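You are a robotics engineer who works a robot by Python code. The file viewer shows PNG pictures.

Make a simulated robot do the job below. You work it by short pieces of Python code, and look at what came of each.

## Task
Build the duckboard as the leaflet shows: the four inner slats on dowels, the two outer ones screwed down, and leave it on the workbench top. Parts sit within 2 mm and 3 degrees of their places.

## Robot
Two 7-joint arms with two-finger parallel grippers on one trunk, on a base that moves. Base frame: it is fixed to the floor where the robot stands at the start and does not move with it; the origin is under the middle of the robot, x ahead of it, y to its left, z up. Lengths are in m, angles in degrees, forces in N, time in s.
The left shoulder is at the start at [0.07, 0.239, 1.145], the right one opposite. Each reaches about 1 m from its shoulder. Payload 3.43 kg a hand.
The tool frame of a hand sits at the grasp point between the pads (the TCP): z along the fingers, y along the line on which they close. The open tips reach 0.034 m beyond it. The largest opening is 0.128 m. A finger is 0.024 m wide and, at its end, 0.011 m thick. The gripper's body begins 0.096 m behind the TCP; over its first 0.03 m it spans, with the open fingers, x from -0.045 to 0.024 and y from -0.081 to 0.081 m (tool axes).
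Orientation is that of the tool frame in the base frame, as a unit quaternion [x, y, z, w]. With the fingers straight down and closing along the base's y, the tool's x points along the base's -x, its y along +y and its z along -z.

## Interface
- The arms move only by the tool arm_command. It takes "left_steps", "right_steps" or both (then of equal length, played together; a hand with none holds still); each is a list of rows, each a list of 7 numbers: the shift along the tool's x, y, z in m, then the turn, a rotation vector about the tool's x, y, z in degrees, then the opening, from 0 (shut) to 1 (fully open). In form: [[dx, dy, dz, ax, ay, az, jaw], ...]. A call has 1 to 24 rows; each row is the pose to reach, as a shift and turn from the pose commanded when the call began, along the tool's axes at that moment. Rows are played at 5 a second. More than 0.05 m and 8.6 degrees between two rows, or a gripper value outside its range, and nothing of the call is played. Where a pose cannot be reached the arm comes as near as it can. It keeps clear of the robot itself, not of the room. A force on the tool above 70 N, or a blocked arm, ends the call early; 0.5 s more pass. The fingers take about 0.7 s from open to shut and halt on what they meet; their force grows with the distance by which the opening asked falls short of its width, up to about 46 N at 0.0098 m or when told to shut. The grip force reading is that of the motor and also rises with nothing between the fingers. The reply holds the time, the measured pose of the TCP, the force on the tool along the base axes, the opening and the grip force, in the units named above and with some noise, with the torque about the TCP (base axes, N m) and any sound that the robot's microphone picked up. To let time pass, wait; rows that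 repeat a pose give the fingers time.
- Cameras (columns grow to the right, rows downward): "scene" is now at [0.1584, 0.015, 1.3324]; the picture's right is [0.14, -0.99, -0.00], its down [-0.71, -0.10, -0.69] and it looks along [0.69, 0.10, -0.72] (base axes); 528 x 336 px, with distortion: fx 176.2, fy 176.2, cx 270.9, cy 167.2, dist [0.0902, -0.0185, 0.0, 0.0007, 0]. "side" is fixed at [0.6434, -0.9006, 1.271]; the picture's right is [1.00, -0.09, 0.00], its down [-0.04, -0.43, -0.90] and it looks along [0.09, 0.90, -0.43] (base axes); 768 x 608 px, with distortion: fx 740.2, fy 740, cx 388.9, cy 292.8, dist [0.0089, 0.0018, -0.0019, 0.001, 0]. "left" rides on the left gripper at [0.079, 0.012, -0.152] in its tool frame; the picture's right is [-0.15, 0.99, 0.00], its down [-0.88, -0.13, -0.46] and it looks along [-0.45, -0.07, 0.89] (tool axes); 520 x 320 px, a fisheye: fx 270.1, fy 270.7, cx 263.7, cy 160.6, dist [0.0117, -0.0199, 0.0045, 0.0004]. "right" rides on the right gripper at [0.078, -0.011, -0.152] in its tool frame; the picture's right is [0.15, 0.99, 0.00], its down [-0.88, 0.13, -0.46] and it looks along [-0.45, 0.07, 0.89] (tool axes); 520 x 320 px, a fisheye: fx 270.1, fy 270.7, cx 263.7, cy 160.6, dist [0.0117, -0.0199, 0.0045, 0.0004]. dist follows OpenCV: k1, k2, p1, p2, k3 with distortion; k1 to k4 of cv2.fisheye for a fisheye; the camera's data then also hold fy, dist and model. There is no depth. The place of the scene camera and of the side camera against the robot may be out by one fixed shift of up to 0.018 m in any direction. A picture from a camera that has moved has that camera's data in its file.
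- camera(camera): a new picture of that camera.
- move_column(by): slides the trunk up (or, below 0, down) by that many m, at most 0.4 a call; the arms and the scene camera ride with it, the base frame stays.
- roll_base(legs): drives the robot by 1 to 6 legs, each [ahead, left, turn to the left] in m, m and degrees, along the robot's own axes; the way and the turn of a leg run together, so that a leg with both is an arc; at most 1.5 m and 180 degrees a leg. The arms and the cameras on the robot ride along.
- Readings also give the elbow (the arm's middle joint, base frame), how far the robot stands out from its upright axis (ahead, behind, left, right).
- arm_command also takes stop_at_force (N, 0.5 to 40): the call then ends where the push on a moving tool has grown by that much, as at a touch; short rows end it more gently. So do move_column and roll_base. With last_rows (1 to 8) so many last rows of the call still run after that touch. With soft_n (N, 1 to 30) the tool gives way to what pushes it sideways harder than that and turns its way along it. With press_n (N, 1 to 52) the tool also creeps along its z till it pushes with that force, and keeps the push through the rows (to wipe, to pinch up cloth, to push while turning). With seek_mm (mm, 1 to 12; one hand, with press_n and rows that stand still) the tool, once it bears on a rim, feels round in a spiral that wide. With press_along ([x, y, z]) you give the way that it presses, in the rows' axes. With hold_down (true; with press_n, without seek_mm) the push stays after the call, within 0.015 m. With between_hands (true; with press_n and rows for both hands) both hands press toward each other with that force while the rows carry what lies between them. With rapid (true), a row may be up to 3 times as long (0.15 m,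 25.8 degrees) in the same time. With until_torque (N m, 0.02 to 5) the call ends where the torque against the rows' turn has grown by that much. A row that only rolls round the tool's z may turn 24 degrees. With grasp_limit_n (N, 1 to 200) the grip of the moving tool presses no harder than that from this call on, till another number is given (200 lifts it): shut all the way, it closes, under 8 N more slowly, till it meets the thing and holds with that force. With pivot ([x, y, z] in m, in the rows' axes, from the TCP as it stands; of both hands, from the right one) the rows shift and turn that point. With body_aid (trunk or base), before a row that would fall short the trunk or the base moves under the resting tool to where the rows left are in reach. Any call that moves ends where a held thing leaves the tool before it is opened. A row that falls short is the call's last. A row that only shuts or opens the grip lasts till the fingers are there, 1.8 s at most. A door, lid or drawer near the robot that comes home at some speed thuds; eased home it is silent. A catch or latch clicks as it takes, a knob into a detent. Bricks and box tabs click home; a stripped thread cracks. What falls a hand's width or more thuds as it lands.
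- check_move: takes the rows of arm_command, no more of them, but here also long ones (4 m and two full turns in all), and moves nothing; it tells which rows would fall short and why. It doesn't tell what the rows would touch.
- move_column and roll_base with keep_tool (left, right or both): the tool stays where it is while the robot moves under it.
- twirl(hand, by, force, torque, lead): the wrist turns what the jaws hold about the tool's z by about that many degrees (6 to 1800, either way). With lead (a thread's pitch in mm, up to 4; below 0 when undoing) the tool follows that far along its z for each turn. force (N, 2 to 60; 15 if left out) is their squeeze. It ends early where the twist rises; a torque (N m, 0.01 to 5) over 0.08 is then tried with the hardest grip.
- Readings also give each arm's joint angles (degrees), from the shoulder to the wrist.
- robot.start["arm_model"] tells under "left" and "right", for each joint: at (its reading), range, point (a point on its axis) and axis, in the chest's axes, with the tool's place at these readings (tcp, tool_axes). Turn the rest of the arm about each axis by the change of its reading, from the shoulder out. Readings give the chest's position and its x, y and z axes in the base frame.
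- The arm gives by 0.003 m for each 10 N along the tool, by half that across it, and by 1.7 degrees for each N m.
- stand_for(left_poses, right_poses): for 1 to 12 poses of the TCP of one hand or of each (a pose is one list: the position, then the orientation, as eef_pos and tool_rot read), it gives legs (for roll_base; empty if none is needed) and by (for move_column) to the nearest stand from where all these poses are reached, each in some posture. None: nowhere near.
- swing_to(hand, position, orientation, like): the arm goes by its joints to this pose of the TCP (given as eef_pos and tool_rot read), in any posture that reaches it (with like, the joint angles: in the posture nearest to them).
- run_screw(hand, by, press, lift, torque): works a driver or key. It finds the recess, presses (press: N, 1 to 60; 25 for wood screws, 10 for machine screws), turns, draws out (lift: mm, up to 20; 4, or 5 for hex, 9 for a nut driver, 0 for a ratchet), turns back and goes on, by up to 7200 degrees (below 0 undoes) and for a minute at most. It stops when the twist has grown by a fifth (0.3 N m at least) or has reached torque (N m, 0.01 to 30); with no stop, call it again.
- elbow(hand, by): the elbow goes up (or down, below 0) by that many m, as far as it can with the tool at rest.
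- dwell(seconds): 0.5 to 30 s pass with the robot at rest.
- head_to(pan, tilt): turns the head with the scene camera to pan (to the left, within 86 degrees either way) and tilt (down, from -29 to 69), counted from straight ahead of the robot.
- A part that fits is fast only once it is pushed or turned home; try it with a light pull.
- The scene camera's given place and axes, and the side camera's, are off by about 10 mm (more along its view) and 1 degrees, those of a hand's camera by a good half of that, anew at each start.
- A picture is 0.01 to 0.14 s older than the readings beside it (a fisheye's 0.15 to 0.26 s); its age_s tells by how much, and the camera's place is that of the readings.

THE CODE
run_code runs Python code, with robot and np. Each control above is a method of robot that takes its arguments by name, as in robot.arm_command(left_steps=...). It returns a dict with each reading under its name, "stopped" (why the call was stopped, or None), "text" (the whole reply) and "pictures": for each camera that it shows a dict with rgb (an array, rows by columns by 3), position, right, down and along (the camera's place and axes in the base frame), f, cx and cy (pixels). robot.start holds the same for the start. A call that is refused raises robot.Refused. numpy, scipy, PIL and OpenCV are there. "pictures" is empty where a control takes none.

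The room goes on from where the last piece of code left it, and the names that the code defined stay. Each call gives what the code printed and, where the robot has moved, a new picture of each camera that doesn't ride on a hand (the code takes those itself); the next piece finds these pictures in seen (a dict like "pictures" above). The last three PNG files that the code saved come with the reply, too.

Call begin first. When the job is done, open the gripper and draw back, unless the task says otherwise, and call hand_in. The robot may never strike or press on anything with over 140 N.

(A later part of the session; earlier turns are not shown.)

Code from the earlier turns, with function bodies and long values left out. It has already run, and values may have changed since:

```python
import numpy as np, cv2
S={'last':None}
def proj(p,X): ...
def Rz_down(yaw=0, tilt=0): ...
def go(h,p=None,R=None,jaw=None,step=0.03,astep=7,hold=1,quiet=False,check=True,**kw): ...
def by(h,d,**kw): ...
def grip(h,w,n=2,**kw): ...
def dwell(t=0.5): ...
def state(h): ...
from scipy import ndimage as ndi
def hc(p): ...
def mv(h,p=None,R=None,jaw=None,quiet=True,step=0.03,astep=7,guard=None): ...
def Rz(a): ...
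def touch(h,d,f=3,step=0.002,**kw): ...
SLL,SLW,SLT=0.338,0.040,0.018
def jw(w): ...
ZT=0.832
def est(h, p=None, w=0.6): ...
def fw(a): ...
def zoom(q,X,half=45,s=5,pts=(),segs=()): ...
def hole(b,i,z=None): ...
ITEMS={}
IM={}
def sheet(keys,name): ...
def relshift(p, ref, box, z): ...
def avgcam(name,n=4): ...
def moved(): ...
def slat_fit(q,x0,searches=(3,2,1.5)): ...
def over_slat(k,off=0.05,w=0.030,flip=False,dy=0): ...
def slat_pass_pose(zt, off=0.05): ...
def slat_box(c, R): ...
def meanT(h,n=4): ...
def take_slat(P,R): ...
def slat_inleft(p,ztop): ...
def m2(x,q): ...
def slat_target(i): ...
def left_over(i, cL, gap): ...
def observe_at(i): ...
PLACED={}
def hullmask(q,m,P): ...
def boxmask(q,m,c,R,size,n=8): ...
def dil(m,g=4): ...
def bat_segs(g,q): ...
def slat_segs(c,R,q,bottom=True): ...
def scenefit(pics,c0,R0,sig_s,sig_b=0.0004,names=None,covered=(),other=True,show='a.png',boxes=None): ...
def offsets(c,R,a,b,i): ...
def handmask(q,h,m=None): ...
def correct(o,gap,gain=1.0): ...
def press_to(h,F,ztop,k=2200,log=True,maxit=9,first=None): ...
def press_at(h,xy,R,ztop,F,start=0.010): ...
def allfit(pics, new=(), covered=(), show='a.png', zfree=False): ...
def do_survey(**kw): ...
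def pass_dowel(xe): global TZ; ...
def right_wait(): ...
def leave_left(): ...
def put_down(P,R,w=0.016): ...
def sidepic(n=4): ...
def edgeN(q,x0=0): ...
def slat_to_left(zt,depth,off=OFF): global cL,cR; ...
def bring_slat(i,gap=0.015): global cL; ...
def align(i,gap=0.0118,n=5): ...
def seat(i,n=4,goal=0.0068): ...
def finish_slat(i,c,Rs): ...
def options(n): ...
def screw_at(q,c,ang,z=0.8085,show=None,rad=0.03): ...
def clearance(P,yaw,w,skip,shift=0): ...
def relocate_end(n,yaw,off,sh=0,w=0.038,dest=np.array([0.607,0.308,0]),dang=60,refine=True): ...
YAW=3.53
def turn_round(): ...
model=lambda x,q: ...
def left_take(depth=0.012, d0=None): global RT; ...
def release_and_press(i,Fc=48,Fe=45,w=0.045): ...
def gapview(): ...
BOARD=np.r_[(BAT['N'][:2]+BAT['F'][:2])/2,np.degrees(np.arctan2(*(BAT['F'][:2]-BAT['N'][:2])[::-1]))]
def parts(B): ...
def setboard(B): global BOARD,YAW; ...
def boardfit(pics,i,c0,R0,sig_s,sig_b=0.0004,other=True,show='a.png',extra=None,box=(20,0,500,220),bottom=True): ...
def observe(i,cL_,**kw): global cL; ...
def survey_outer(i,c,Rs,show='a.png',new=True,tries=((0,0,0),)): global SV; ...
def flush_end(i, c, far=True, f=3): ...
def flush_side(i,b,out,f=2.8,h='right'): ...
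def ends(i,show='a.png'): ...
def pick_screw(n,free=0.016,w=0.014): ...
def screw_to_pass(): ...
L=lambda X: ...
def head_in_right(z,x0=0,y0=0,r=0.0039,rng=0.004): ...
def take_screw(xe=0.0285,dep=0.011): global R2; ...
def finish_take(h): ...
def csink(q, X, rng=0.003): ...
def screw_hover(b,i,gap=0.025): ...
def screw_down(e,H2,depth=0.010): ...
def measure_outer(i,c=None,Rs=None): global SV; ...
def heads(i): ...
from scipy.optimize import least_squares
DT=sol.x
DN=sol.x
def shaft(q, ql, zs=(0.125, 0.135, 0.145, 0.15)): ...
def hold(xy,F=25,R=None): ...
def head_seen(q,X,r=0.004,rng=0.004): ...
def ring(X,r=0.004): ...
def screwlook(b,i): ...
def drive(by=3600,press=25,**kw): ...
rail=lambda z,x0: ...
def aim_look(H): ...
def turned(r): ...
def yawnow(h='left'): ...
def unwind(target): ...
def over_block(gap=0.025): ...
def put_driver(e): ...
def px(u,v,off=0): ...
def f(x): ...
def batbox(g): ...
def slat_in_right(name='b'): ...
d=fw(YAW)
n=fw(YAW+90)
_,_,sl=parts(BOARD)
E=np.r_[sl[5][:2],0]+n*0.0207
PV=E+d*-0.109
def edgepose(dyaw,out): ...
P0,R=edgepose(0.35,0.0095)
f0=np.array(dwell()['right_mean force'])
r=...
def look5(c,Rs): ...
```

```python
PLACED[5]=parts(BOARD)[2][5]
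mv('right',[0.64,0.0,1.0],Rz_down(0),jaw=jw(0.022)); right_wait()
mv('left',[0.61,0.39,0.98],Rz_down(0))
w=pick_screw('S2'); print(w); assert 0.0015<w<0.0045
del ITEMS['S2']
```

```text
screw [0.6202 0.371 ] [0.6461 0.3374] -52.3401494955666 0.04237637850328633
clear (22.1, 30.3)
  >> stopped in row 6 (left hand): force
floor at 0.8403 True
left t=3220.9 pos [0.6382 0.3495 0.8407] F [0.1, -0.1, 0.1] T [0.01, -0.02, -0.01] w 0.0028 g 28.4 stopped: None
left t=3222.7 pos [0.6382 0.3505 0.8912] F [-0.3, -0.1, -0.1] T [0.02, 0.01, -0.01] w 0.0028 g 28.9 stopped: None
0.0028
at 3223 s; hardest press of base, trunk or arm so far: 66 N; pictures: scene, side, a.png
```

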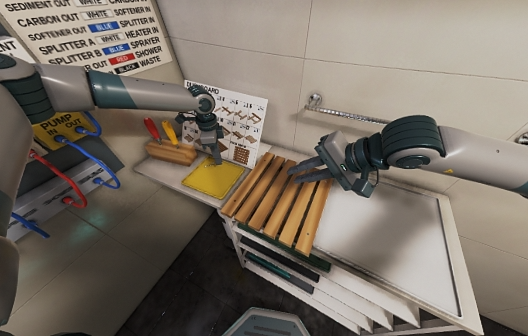

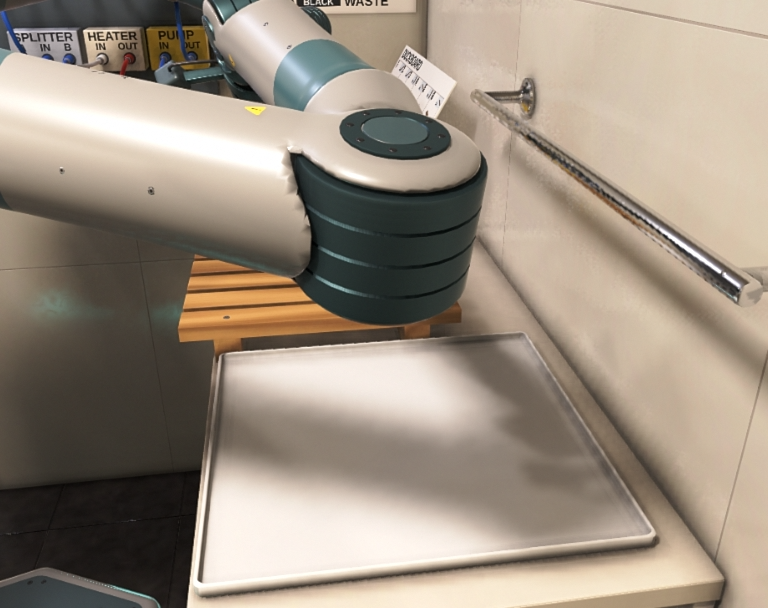

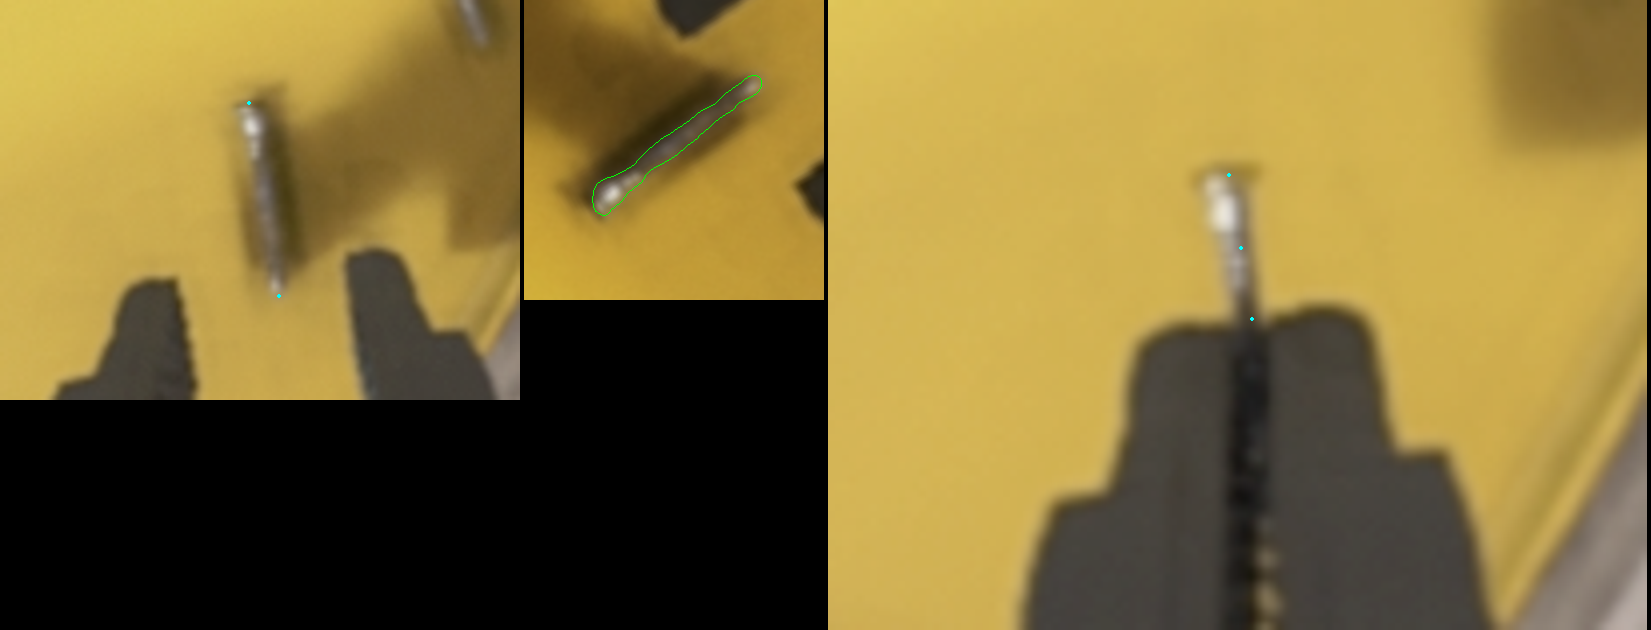

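```python
screw_to_pass(); h=take_screw(xe=0.029,dep=0.0105)
assert abs(h[0])<0.003 and abs(h[1])<0.003
ql,qr=finish_take(h); sheet(['head','side','tip'],'b.png')
```

```text
expected [ 0.0003 -0.0003  0.0246]
head [-0.0013 -0.0007  0.0246] 57.50753290529494
right t=3247.1 pos [0.5979 0.0518 0.9586] F [-1.0, 1.1, -1.2] T [0.0, 0.0, 0.01] w 0.0066 g 33.0 stopped: None
at 3251 s; hardest press of base, trunk or arm so far: 66 N; pictures: scene, side, b.png
```

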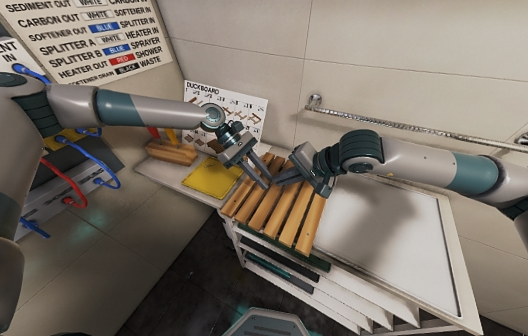

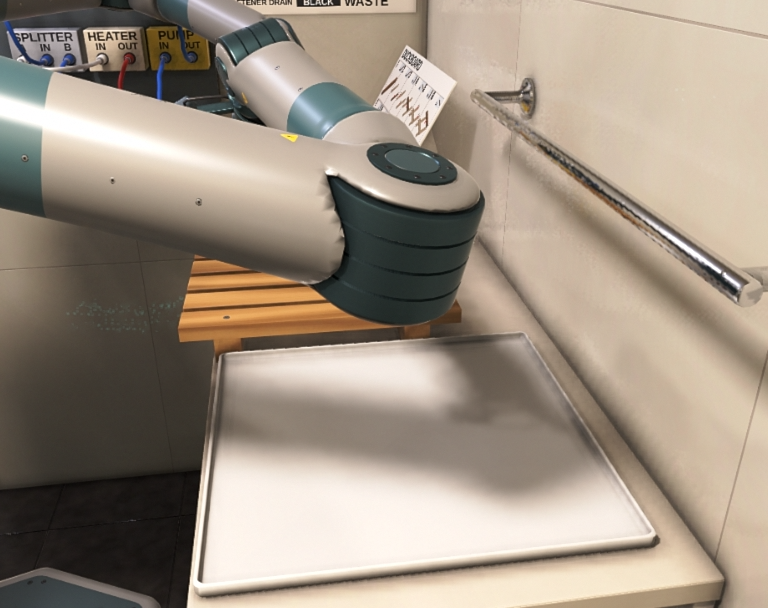

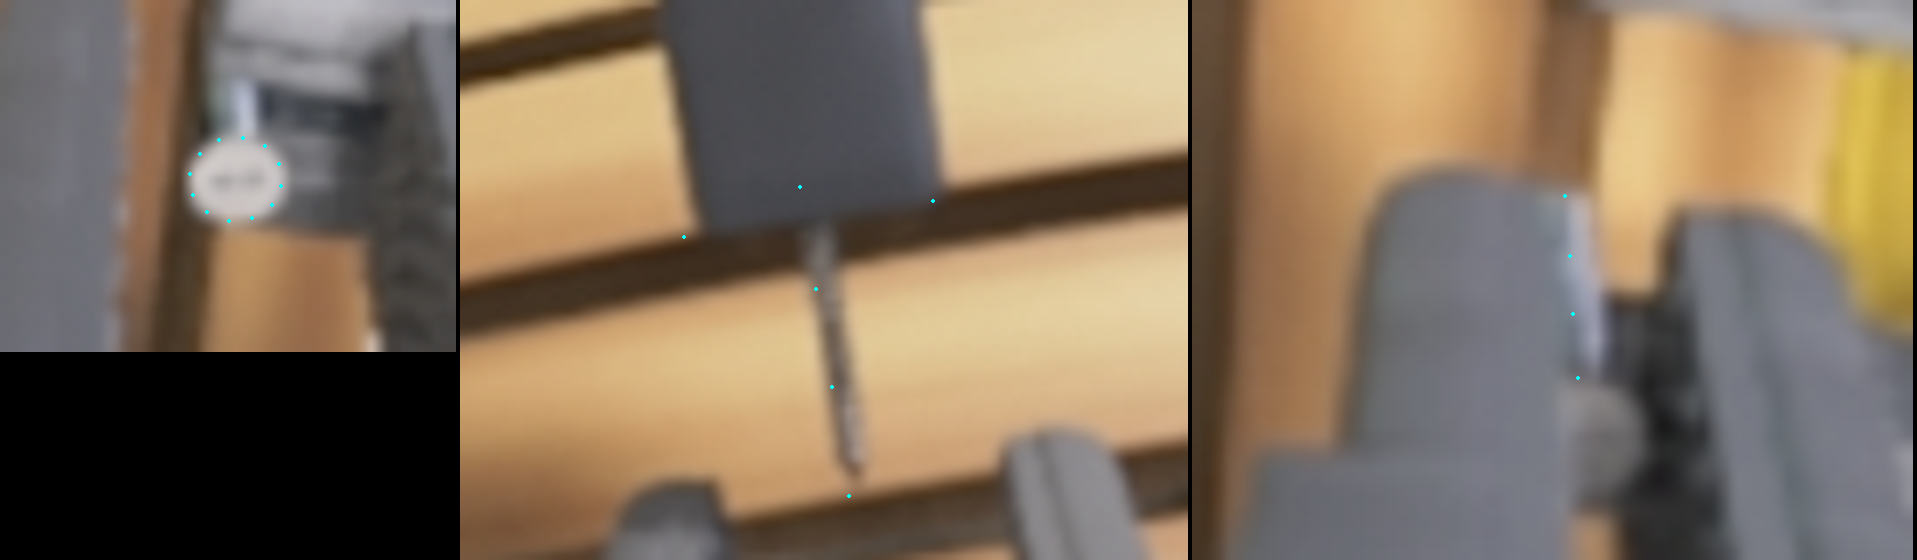

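```python
STIP=np.array([-0.0017,0.0006,0.0668])
leave_left(); mv('left',[0.60,0.44,1.05],Rz_down(45))
e,H2=screw_hover('N',5); IM['h']=IM['hover']
assert np.linalg.norm((H2-hole('N',5))[:2])<0.0025
def screw_down(e,H2,depth=0.008):
    r=by('right',[e[0]*0.7,e[1]*0.7,e[2]+0.005],check=False,quiet=True,step=0.006)
    for k in range(3):
        q=hc(avgcam('right',3)); e=H2-(q['P']+q['R'].apply(STIP)); print('hole-tip',e*1000)
        if np.hypot(*e[:2])<0.001 or k==2: break
        by('right',[e[0]*0.6,e[1]*0.6,max(-0.001,e[2]+0.002)],check=False,quiet=True)
    r=touch('right',[e[0]*0.5,e[1]*0.5,e[2]-depth],f=2.5,step=0.0015)
    q=hc(avgcam('right',2)); e=H2-(q['P']+q['R'].apply(STIP)); print('hole-tip',e*1000,r['stopped'] is not None,dwell()['right_mean force'],S['last']['right_width'])
    s=sidepic(); IM['a']=zoom(s,H2+[0,0,0.012],half=30,s=8); IM['b']=zoom(q,H2,half=30,s=8)
    return e,r
e,r=screw_down(e,H2); sheet(['h','a','b'],'a.png')
```

```text
seen-model [-0.1232 -0.75    0.    ] hole-tip [ -1.5235  -1.0273 -25.5938]
hole-tip [-0.1852  0.4731 -4.5133]
  >> stopped in row 9 (right hand): force
hole-tip [-0.2206 -0.6869  7.2064] True [1.16, -0.02, 0.17] 0.0066
at 3271 s; hardest press of base, trunk or arm so far: 66 N; pictures: scene, side, a.png
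```

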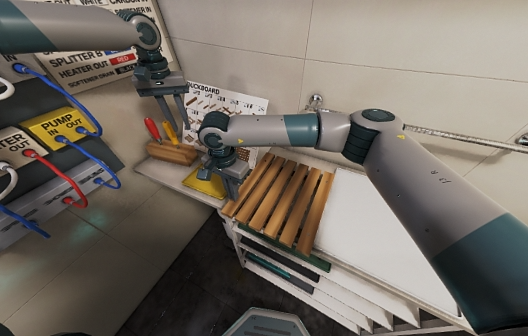

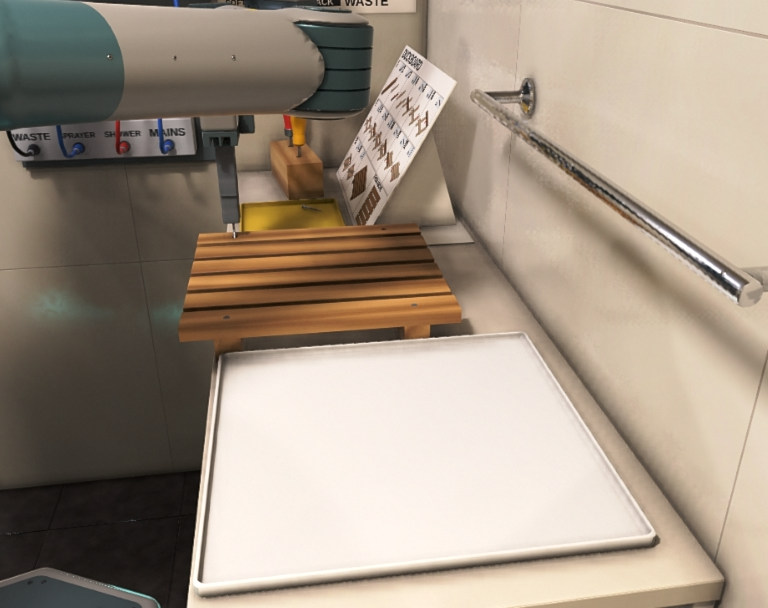

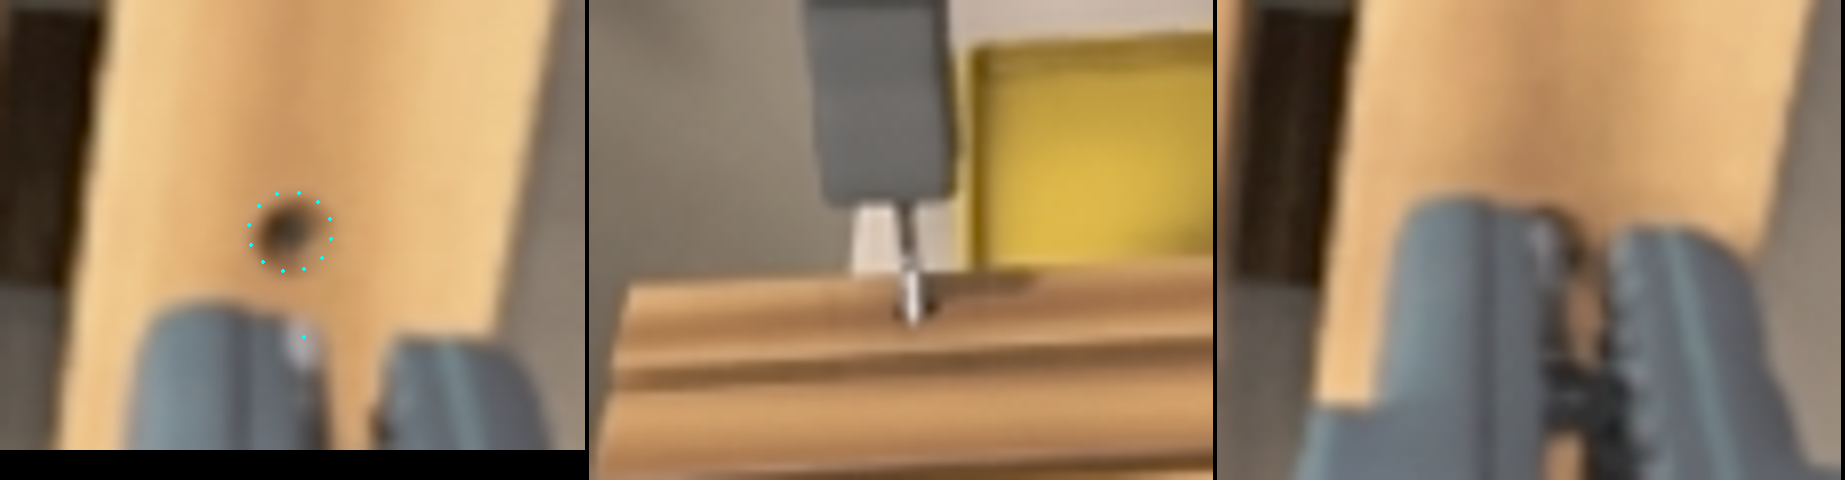

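```python
grip('right',0.014,n=3,quiet=True); dwell(0.5); by('right',[0,0,0.03],check=False,quiet=True,step=0.006)
by('right',[0,0,0.02],check=False,quiet=True); heads(5)
o,c,Rs,cs=measure_outer(5)
```

```text
fit: pts [(116, 0, 263, 0), (63, 1, 210, 0), (101, 0, 292, 0)] med 0.51 board [0.643  0.0523 2.6915]
batten hole minus slat hole, mm: near [ 0.34  0.11 -0.  ] far [ 0.34  0.16 -0.  ] roll 0.00
far ends [-0.01 -0.81 -0.88]
at 3283 s; hardest press of base, trunk or arm so far: 66 N; pictures: scene, side, c.png, a.png
```

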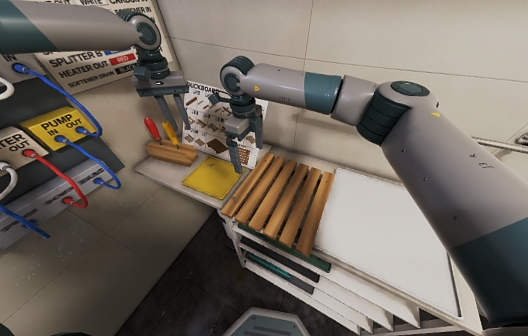

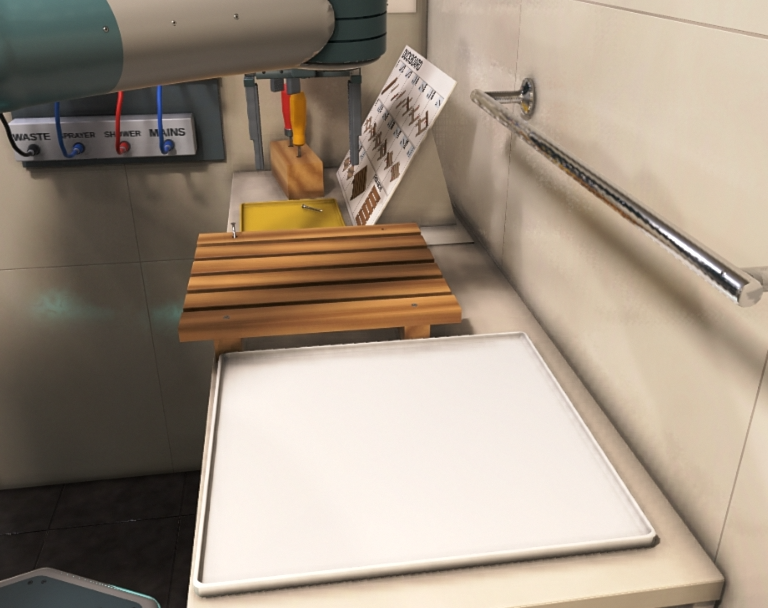

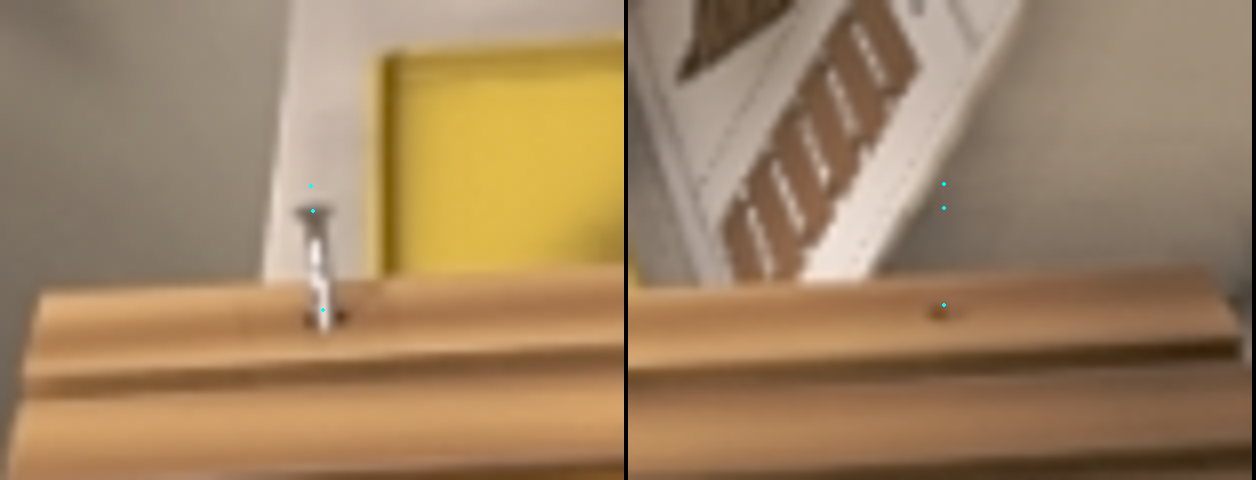

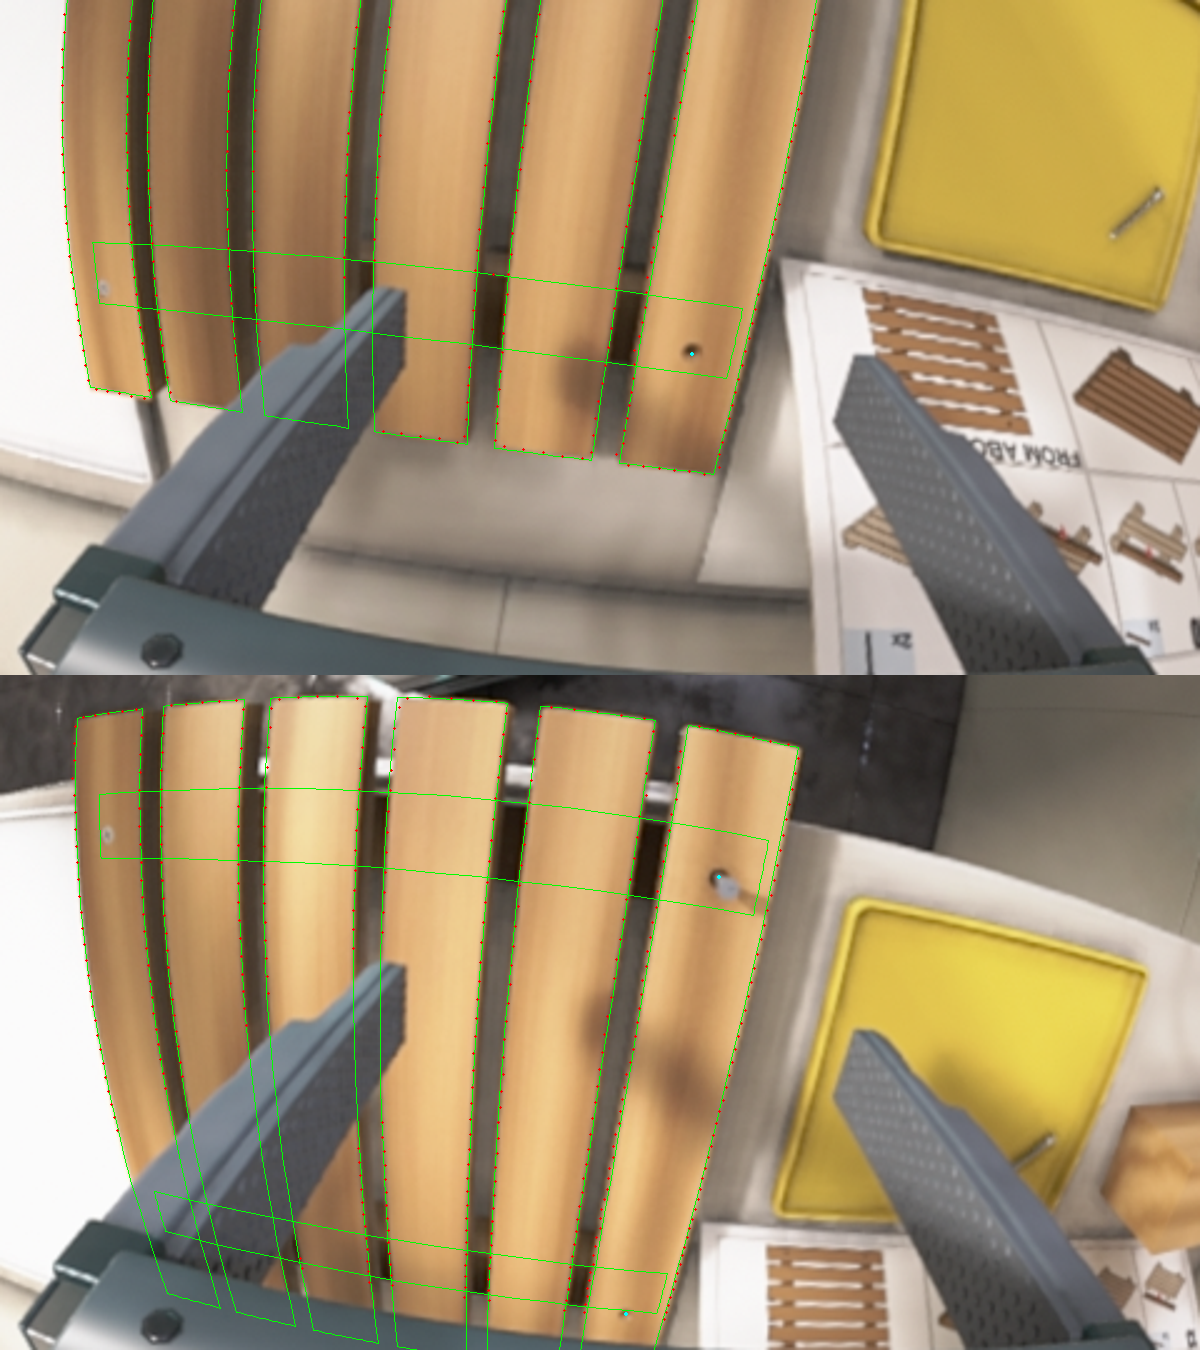

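```python
mv('right',[0.64,0.0,1.0],Rz_down(0),jaw=jw(0.022)); right_wait()
mv('left',[0.62,0.41,0.98],Rz_down(0))
w=pick_screw('S3'); print(w); assert 0.0015<w<0.0045
del ITEMS['S3']
```

```text
elbow raised [0.2762, 0.4476, 1.3644]
screw [0.6207 0.4316] [0.6549 0.4076] -35.057234831063674 0.0418124884870146
clear (11.5, 1000.0)
floor at 0.8402 False
left t=3303.7 pos [0.6446 0.4158 0.8405] F [-0.4, -0.6, 2.5] T [0.01, 0.0, -0.01] w 0.0027 g 28.5 stopped: None
left t=3305.2 pos [0.6449 0.416  0.8912] F [0.1, -1.1, 0.1] T [-0.02, 0.01, 0.01] w 0.0027 g 28.5 stopped: None
0.0027
at 3306 s; hardest press of base, trunk or arm so far: 66 N; pictures: scene, side, a.png
```

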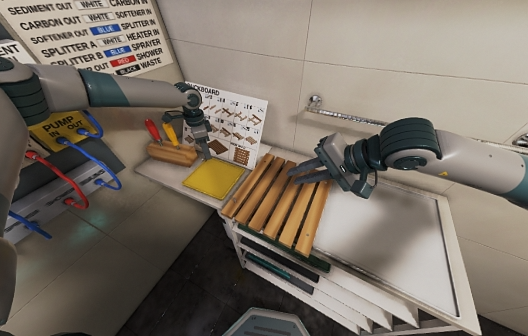

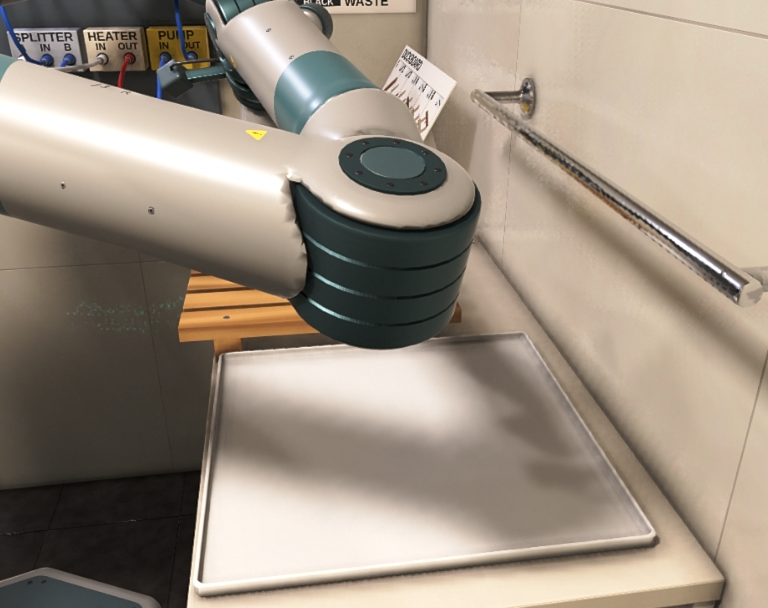

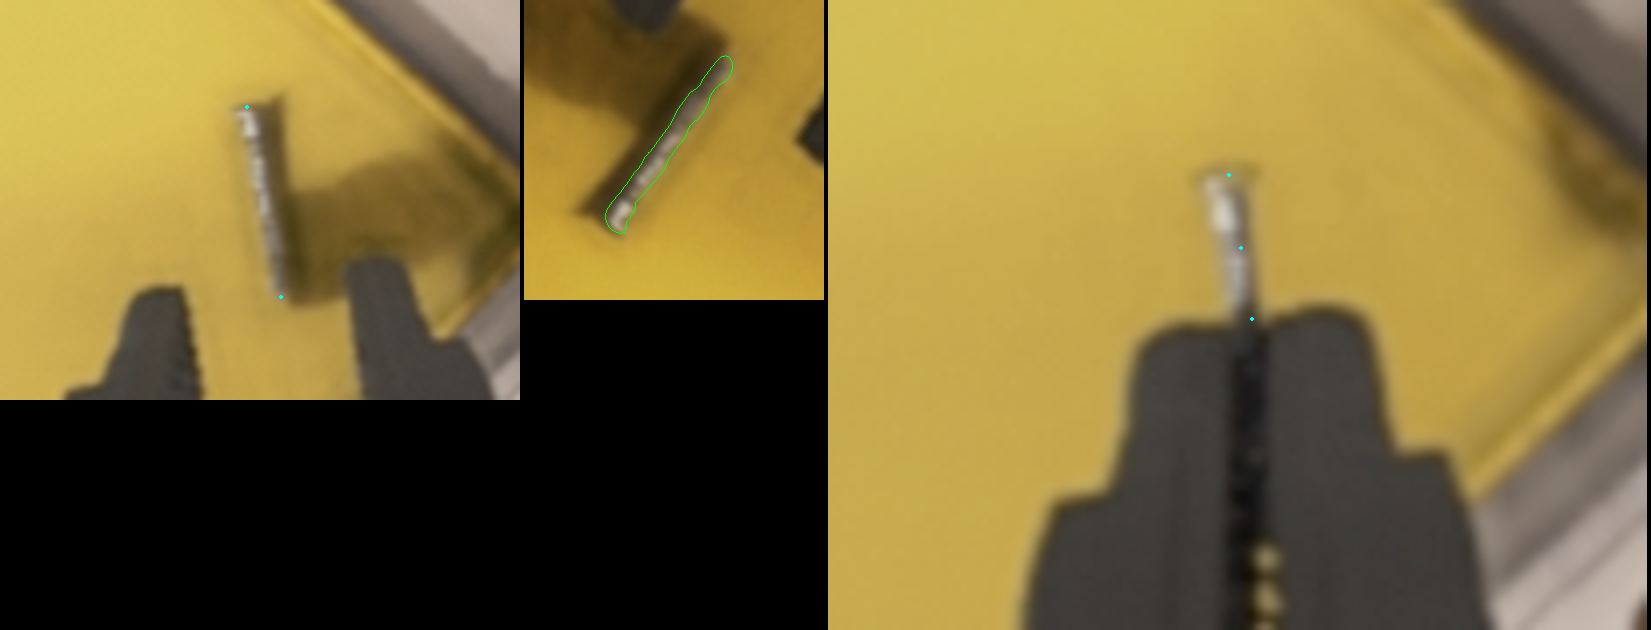

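```python
screw_to_pass(); h=take_screw(xe=0.029,dep=0.0105)
assert abs(h[0])<0.003 and abs(h[1])<0.003
ql,qr=finish_take(h); sheet(['head','side','tip'],'b.png')
```

```text
expected [0.0021 0.0008 0.0243]
head [0.0011 0.     0.0243] 56.39549978686733
right t=3328.2 pos [0.6021 0.0516 0.9602] F [-0.4, -0.1, 0.2] T [0.02, 0.01, -0.01] w 0.0062 g 33.2 stopped: None
at 3331 s; hardest press of base, trunk or arm so far: 66 N; pictures: scene, side, b.png
```

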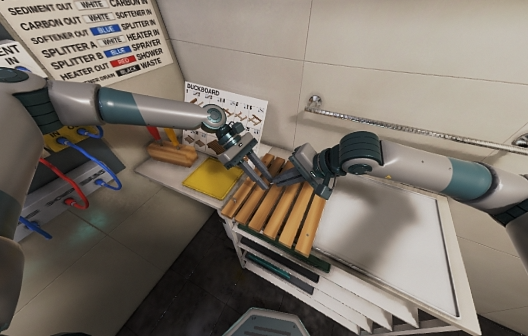

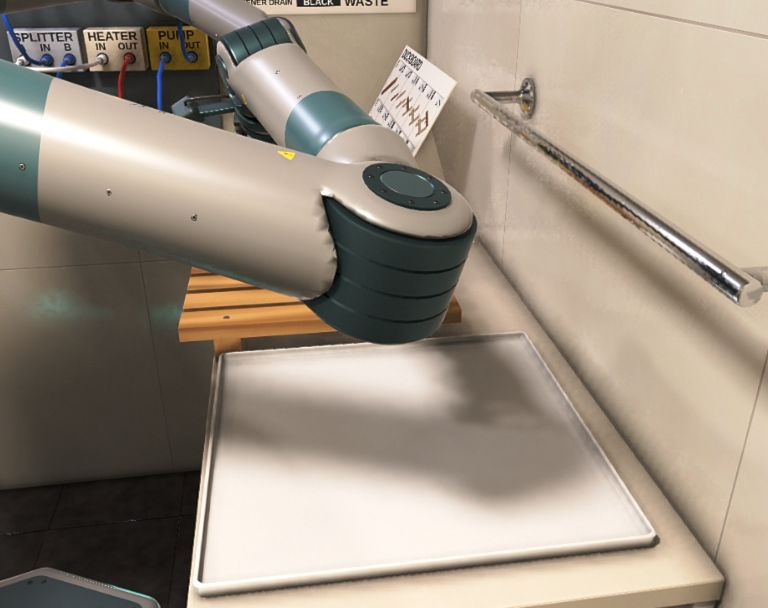

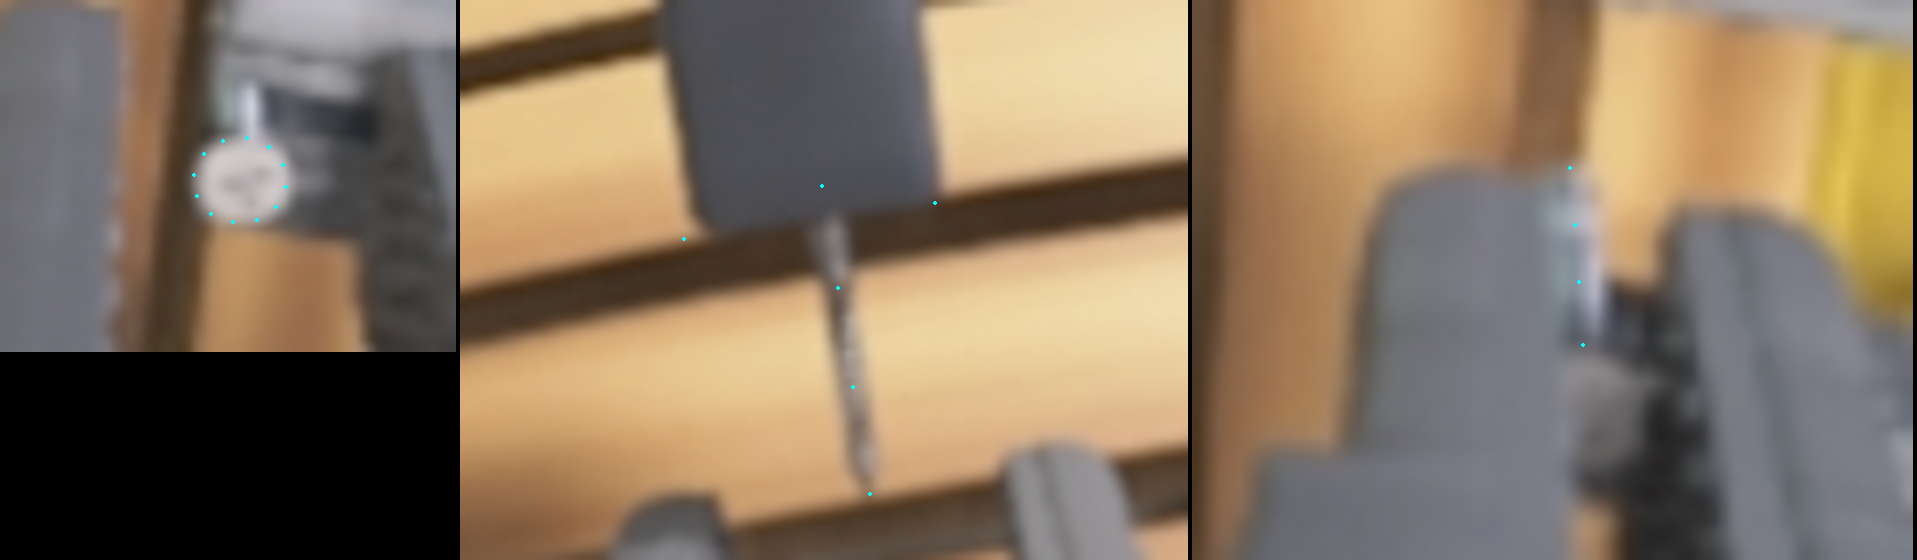

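```python
STIP=np.array([0.0,0.0005,0.0675])
leave_left(); mv('left',[0.60,0.44,1.05],Rz_down(45))
mv('right',[0.68,0.14,0.98],Rz_down(YAW))
e,H2=screw_hover('F',5); IM['h']=IM['hover']
assert np.linalg.norm((H2-hole('F',5))[:2])<0.0025
e,r=screw_down(e,H2); sheet(['h','a','b'],'a.png')
```

```text
seen-model [-0.6771 -0.7563  0.    ] hole-tip [ -2.1584   0.1304 -26.3566]
hole-tip [ 0.0732 -0.0671 -4.7793]
hole-tip [-1.2537 -0.7969  7.9837] False [-0.41, 0.09, 0.18] 0.0062
at 3353 s; hardest press of base, trunk or arm so far: 66 N; pictures: scene, side, a.png
```

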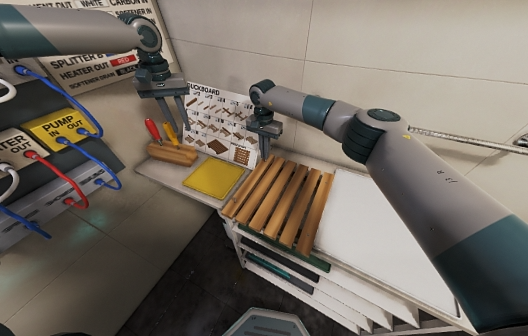

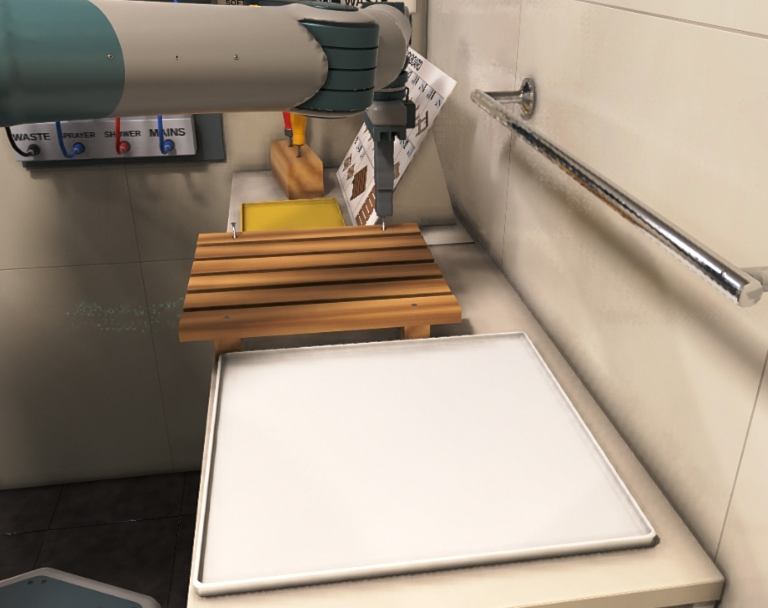

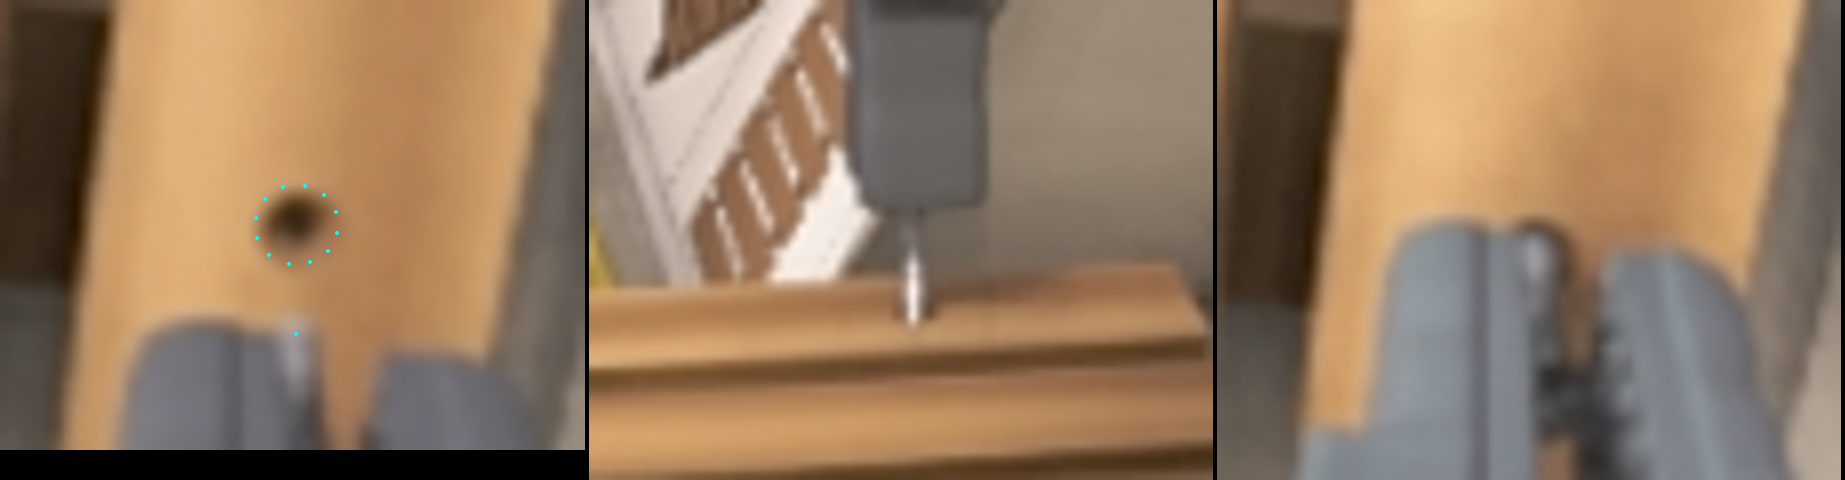

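```python
grip('right',0.014,n=3,quiet=True); dwell(0.5); by('right',[0,0,0.03],check=False,quiet=True,step=0.006)
by('right',[-0.02,-0.01,0.02],check=False,quiet=True); heads(5)
o,c,Rs,cs=measure_outer(5)
```

```text
fit: pts [(114, 0, 248, 0), (65, 2, 209, 0), (99, 0, 292, 0)] med 0.5 board [0.6428 0.0518 2.7109]
batten hole minus slat hole, mm: near [ 0.43  0.09 -0.  ] far [ 0.42  0.24 -0.  ] roll 0.00
far ends [-0.26 -0.9  -1.02]
at 3365 s; hardest press of base, trunk or arm so far: 66 N; pictures: scene, side, c.png, a.png
```

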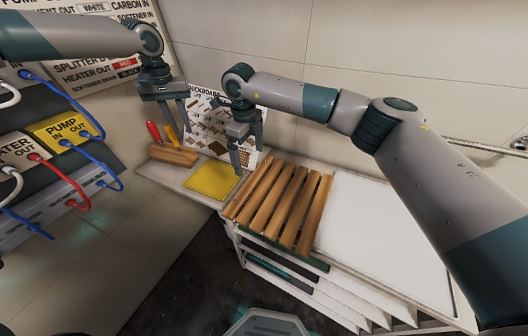

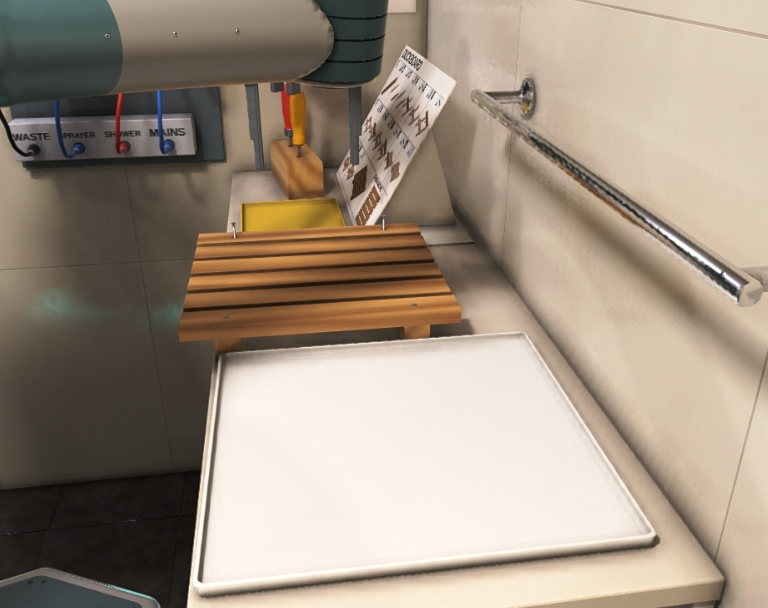

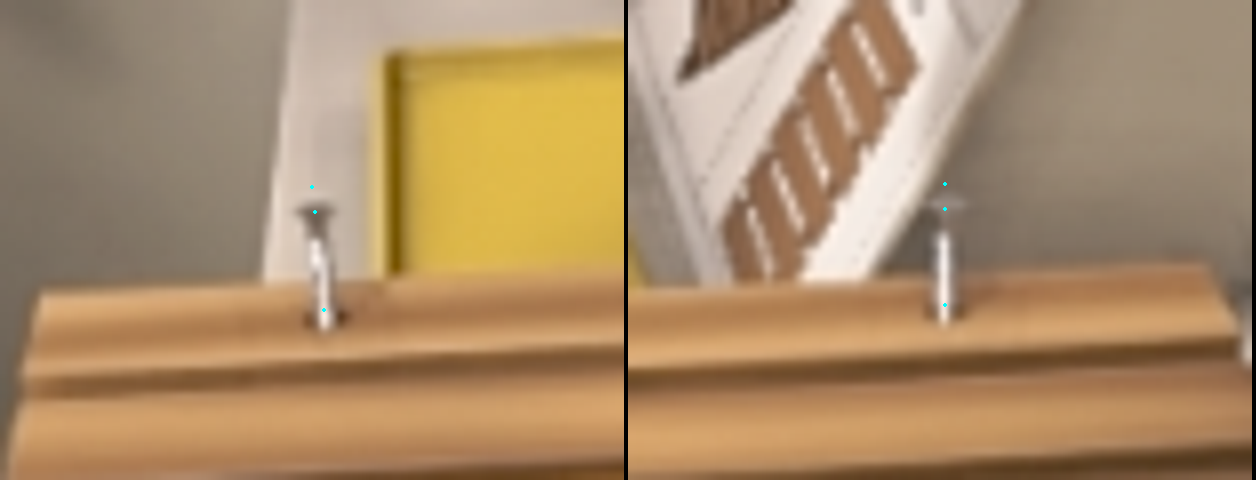

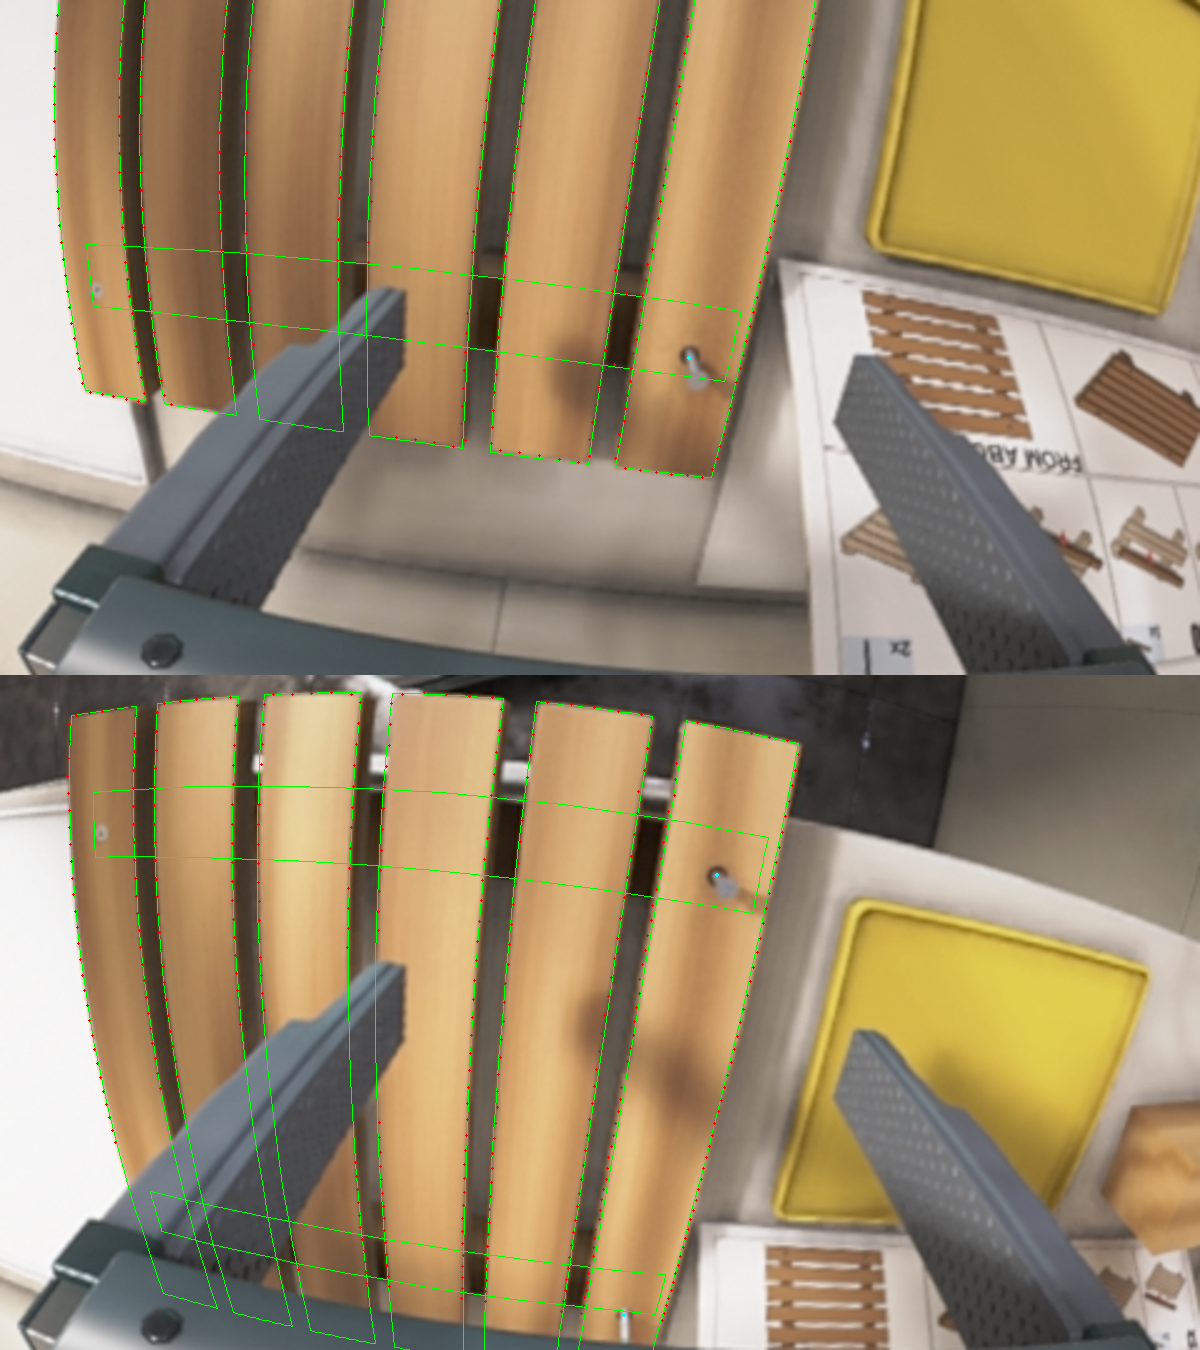

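```python
mv('right',[0.65,0.0,1.0],Rz_down(-86.5),jaw=0)
mv('left',[0.615,0.53,1.06],Rz_down(90,0),jaw=jw(0.07)); V3=hc(avgcam('left',3))
mv('left',[0.60,0.5585,1.06],Rz_down(45,0)); mv('left',[0.585,0.5585,1.06],Rz_down(0,0)); V4=hc(avgcam('left',3)); state('left')
T0=DT+fw(60)*0.0066+fw(150)*0.001; N0=DN+fw(60)*0.002
def darkspot(q,X):
    uv=proj(q,X)[0]; u,v=uv.round().astype(int); G=q['rgb'][v-8:v+9,u-8:u+9,0].astype(float); w=np.clip(np.median(G)*0.8-G,0,None); a,b=ndi.center_of_mass(w); return np.array([u-8+b,v-8+a])
obs=[(V,darkspot(V,T0)) for V in (V3,V4)]
sol=least_squares(lambda X: np.concatenate([proj(V,X)[0]-uv for V,uv in obs]),T0); DT2=sol.x; print('top',DT2,sol.fun.round(2))
IM['a']=zoom(V3,[0.614,0.556,0.94],half=60,s=5,pts=[DT2]+ring(N0,0.0105)); IM['b']=zoom(V4,[0.614,0.556,0.94],half=60,s=5,pts=[DT2]+ring(N0,0.0105)); sheet(['a','b'],'a.png')
```

```text
elbow raised [0.2679, 0.4512, 1.3737]
elbow raised [0.2901, 0.438, 1.3763]
elbow raised [0.28, 0.4517, 1.3636]
elbow raised [0.2754, 0.4501, 1.3705]
elbow raised [0.2687, 0.4547, 1.3738]
left elbow [0.2583, 0.4687, 1.351] q [122.8, 46.7, -136.9, 70.4, 118.3, -77.9, -10.2] chest [0.139, -0.1535, 1.2038] base [0.1345, -0.1576, 21.5]
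top [0.6196 0.5629 0.9968] [ 0.35 -0.44  0.4   0.39]
at 3389 s; hardest press of base, trunk or arm so far: 66 N; pictures: scene, side, a.png
```

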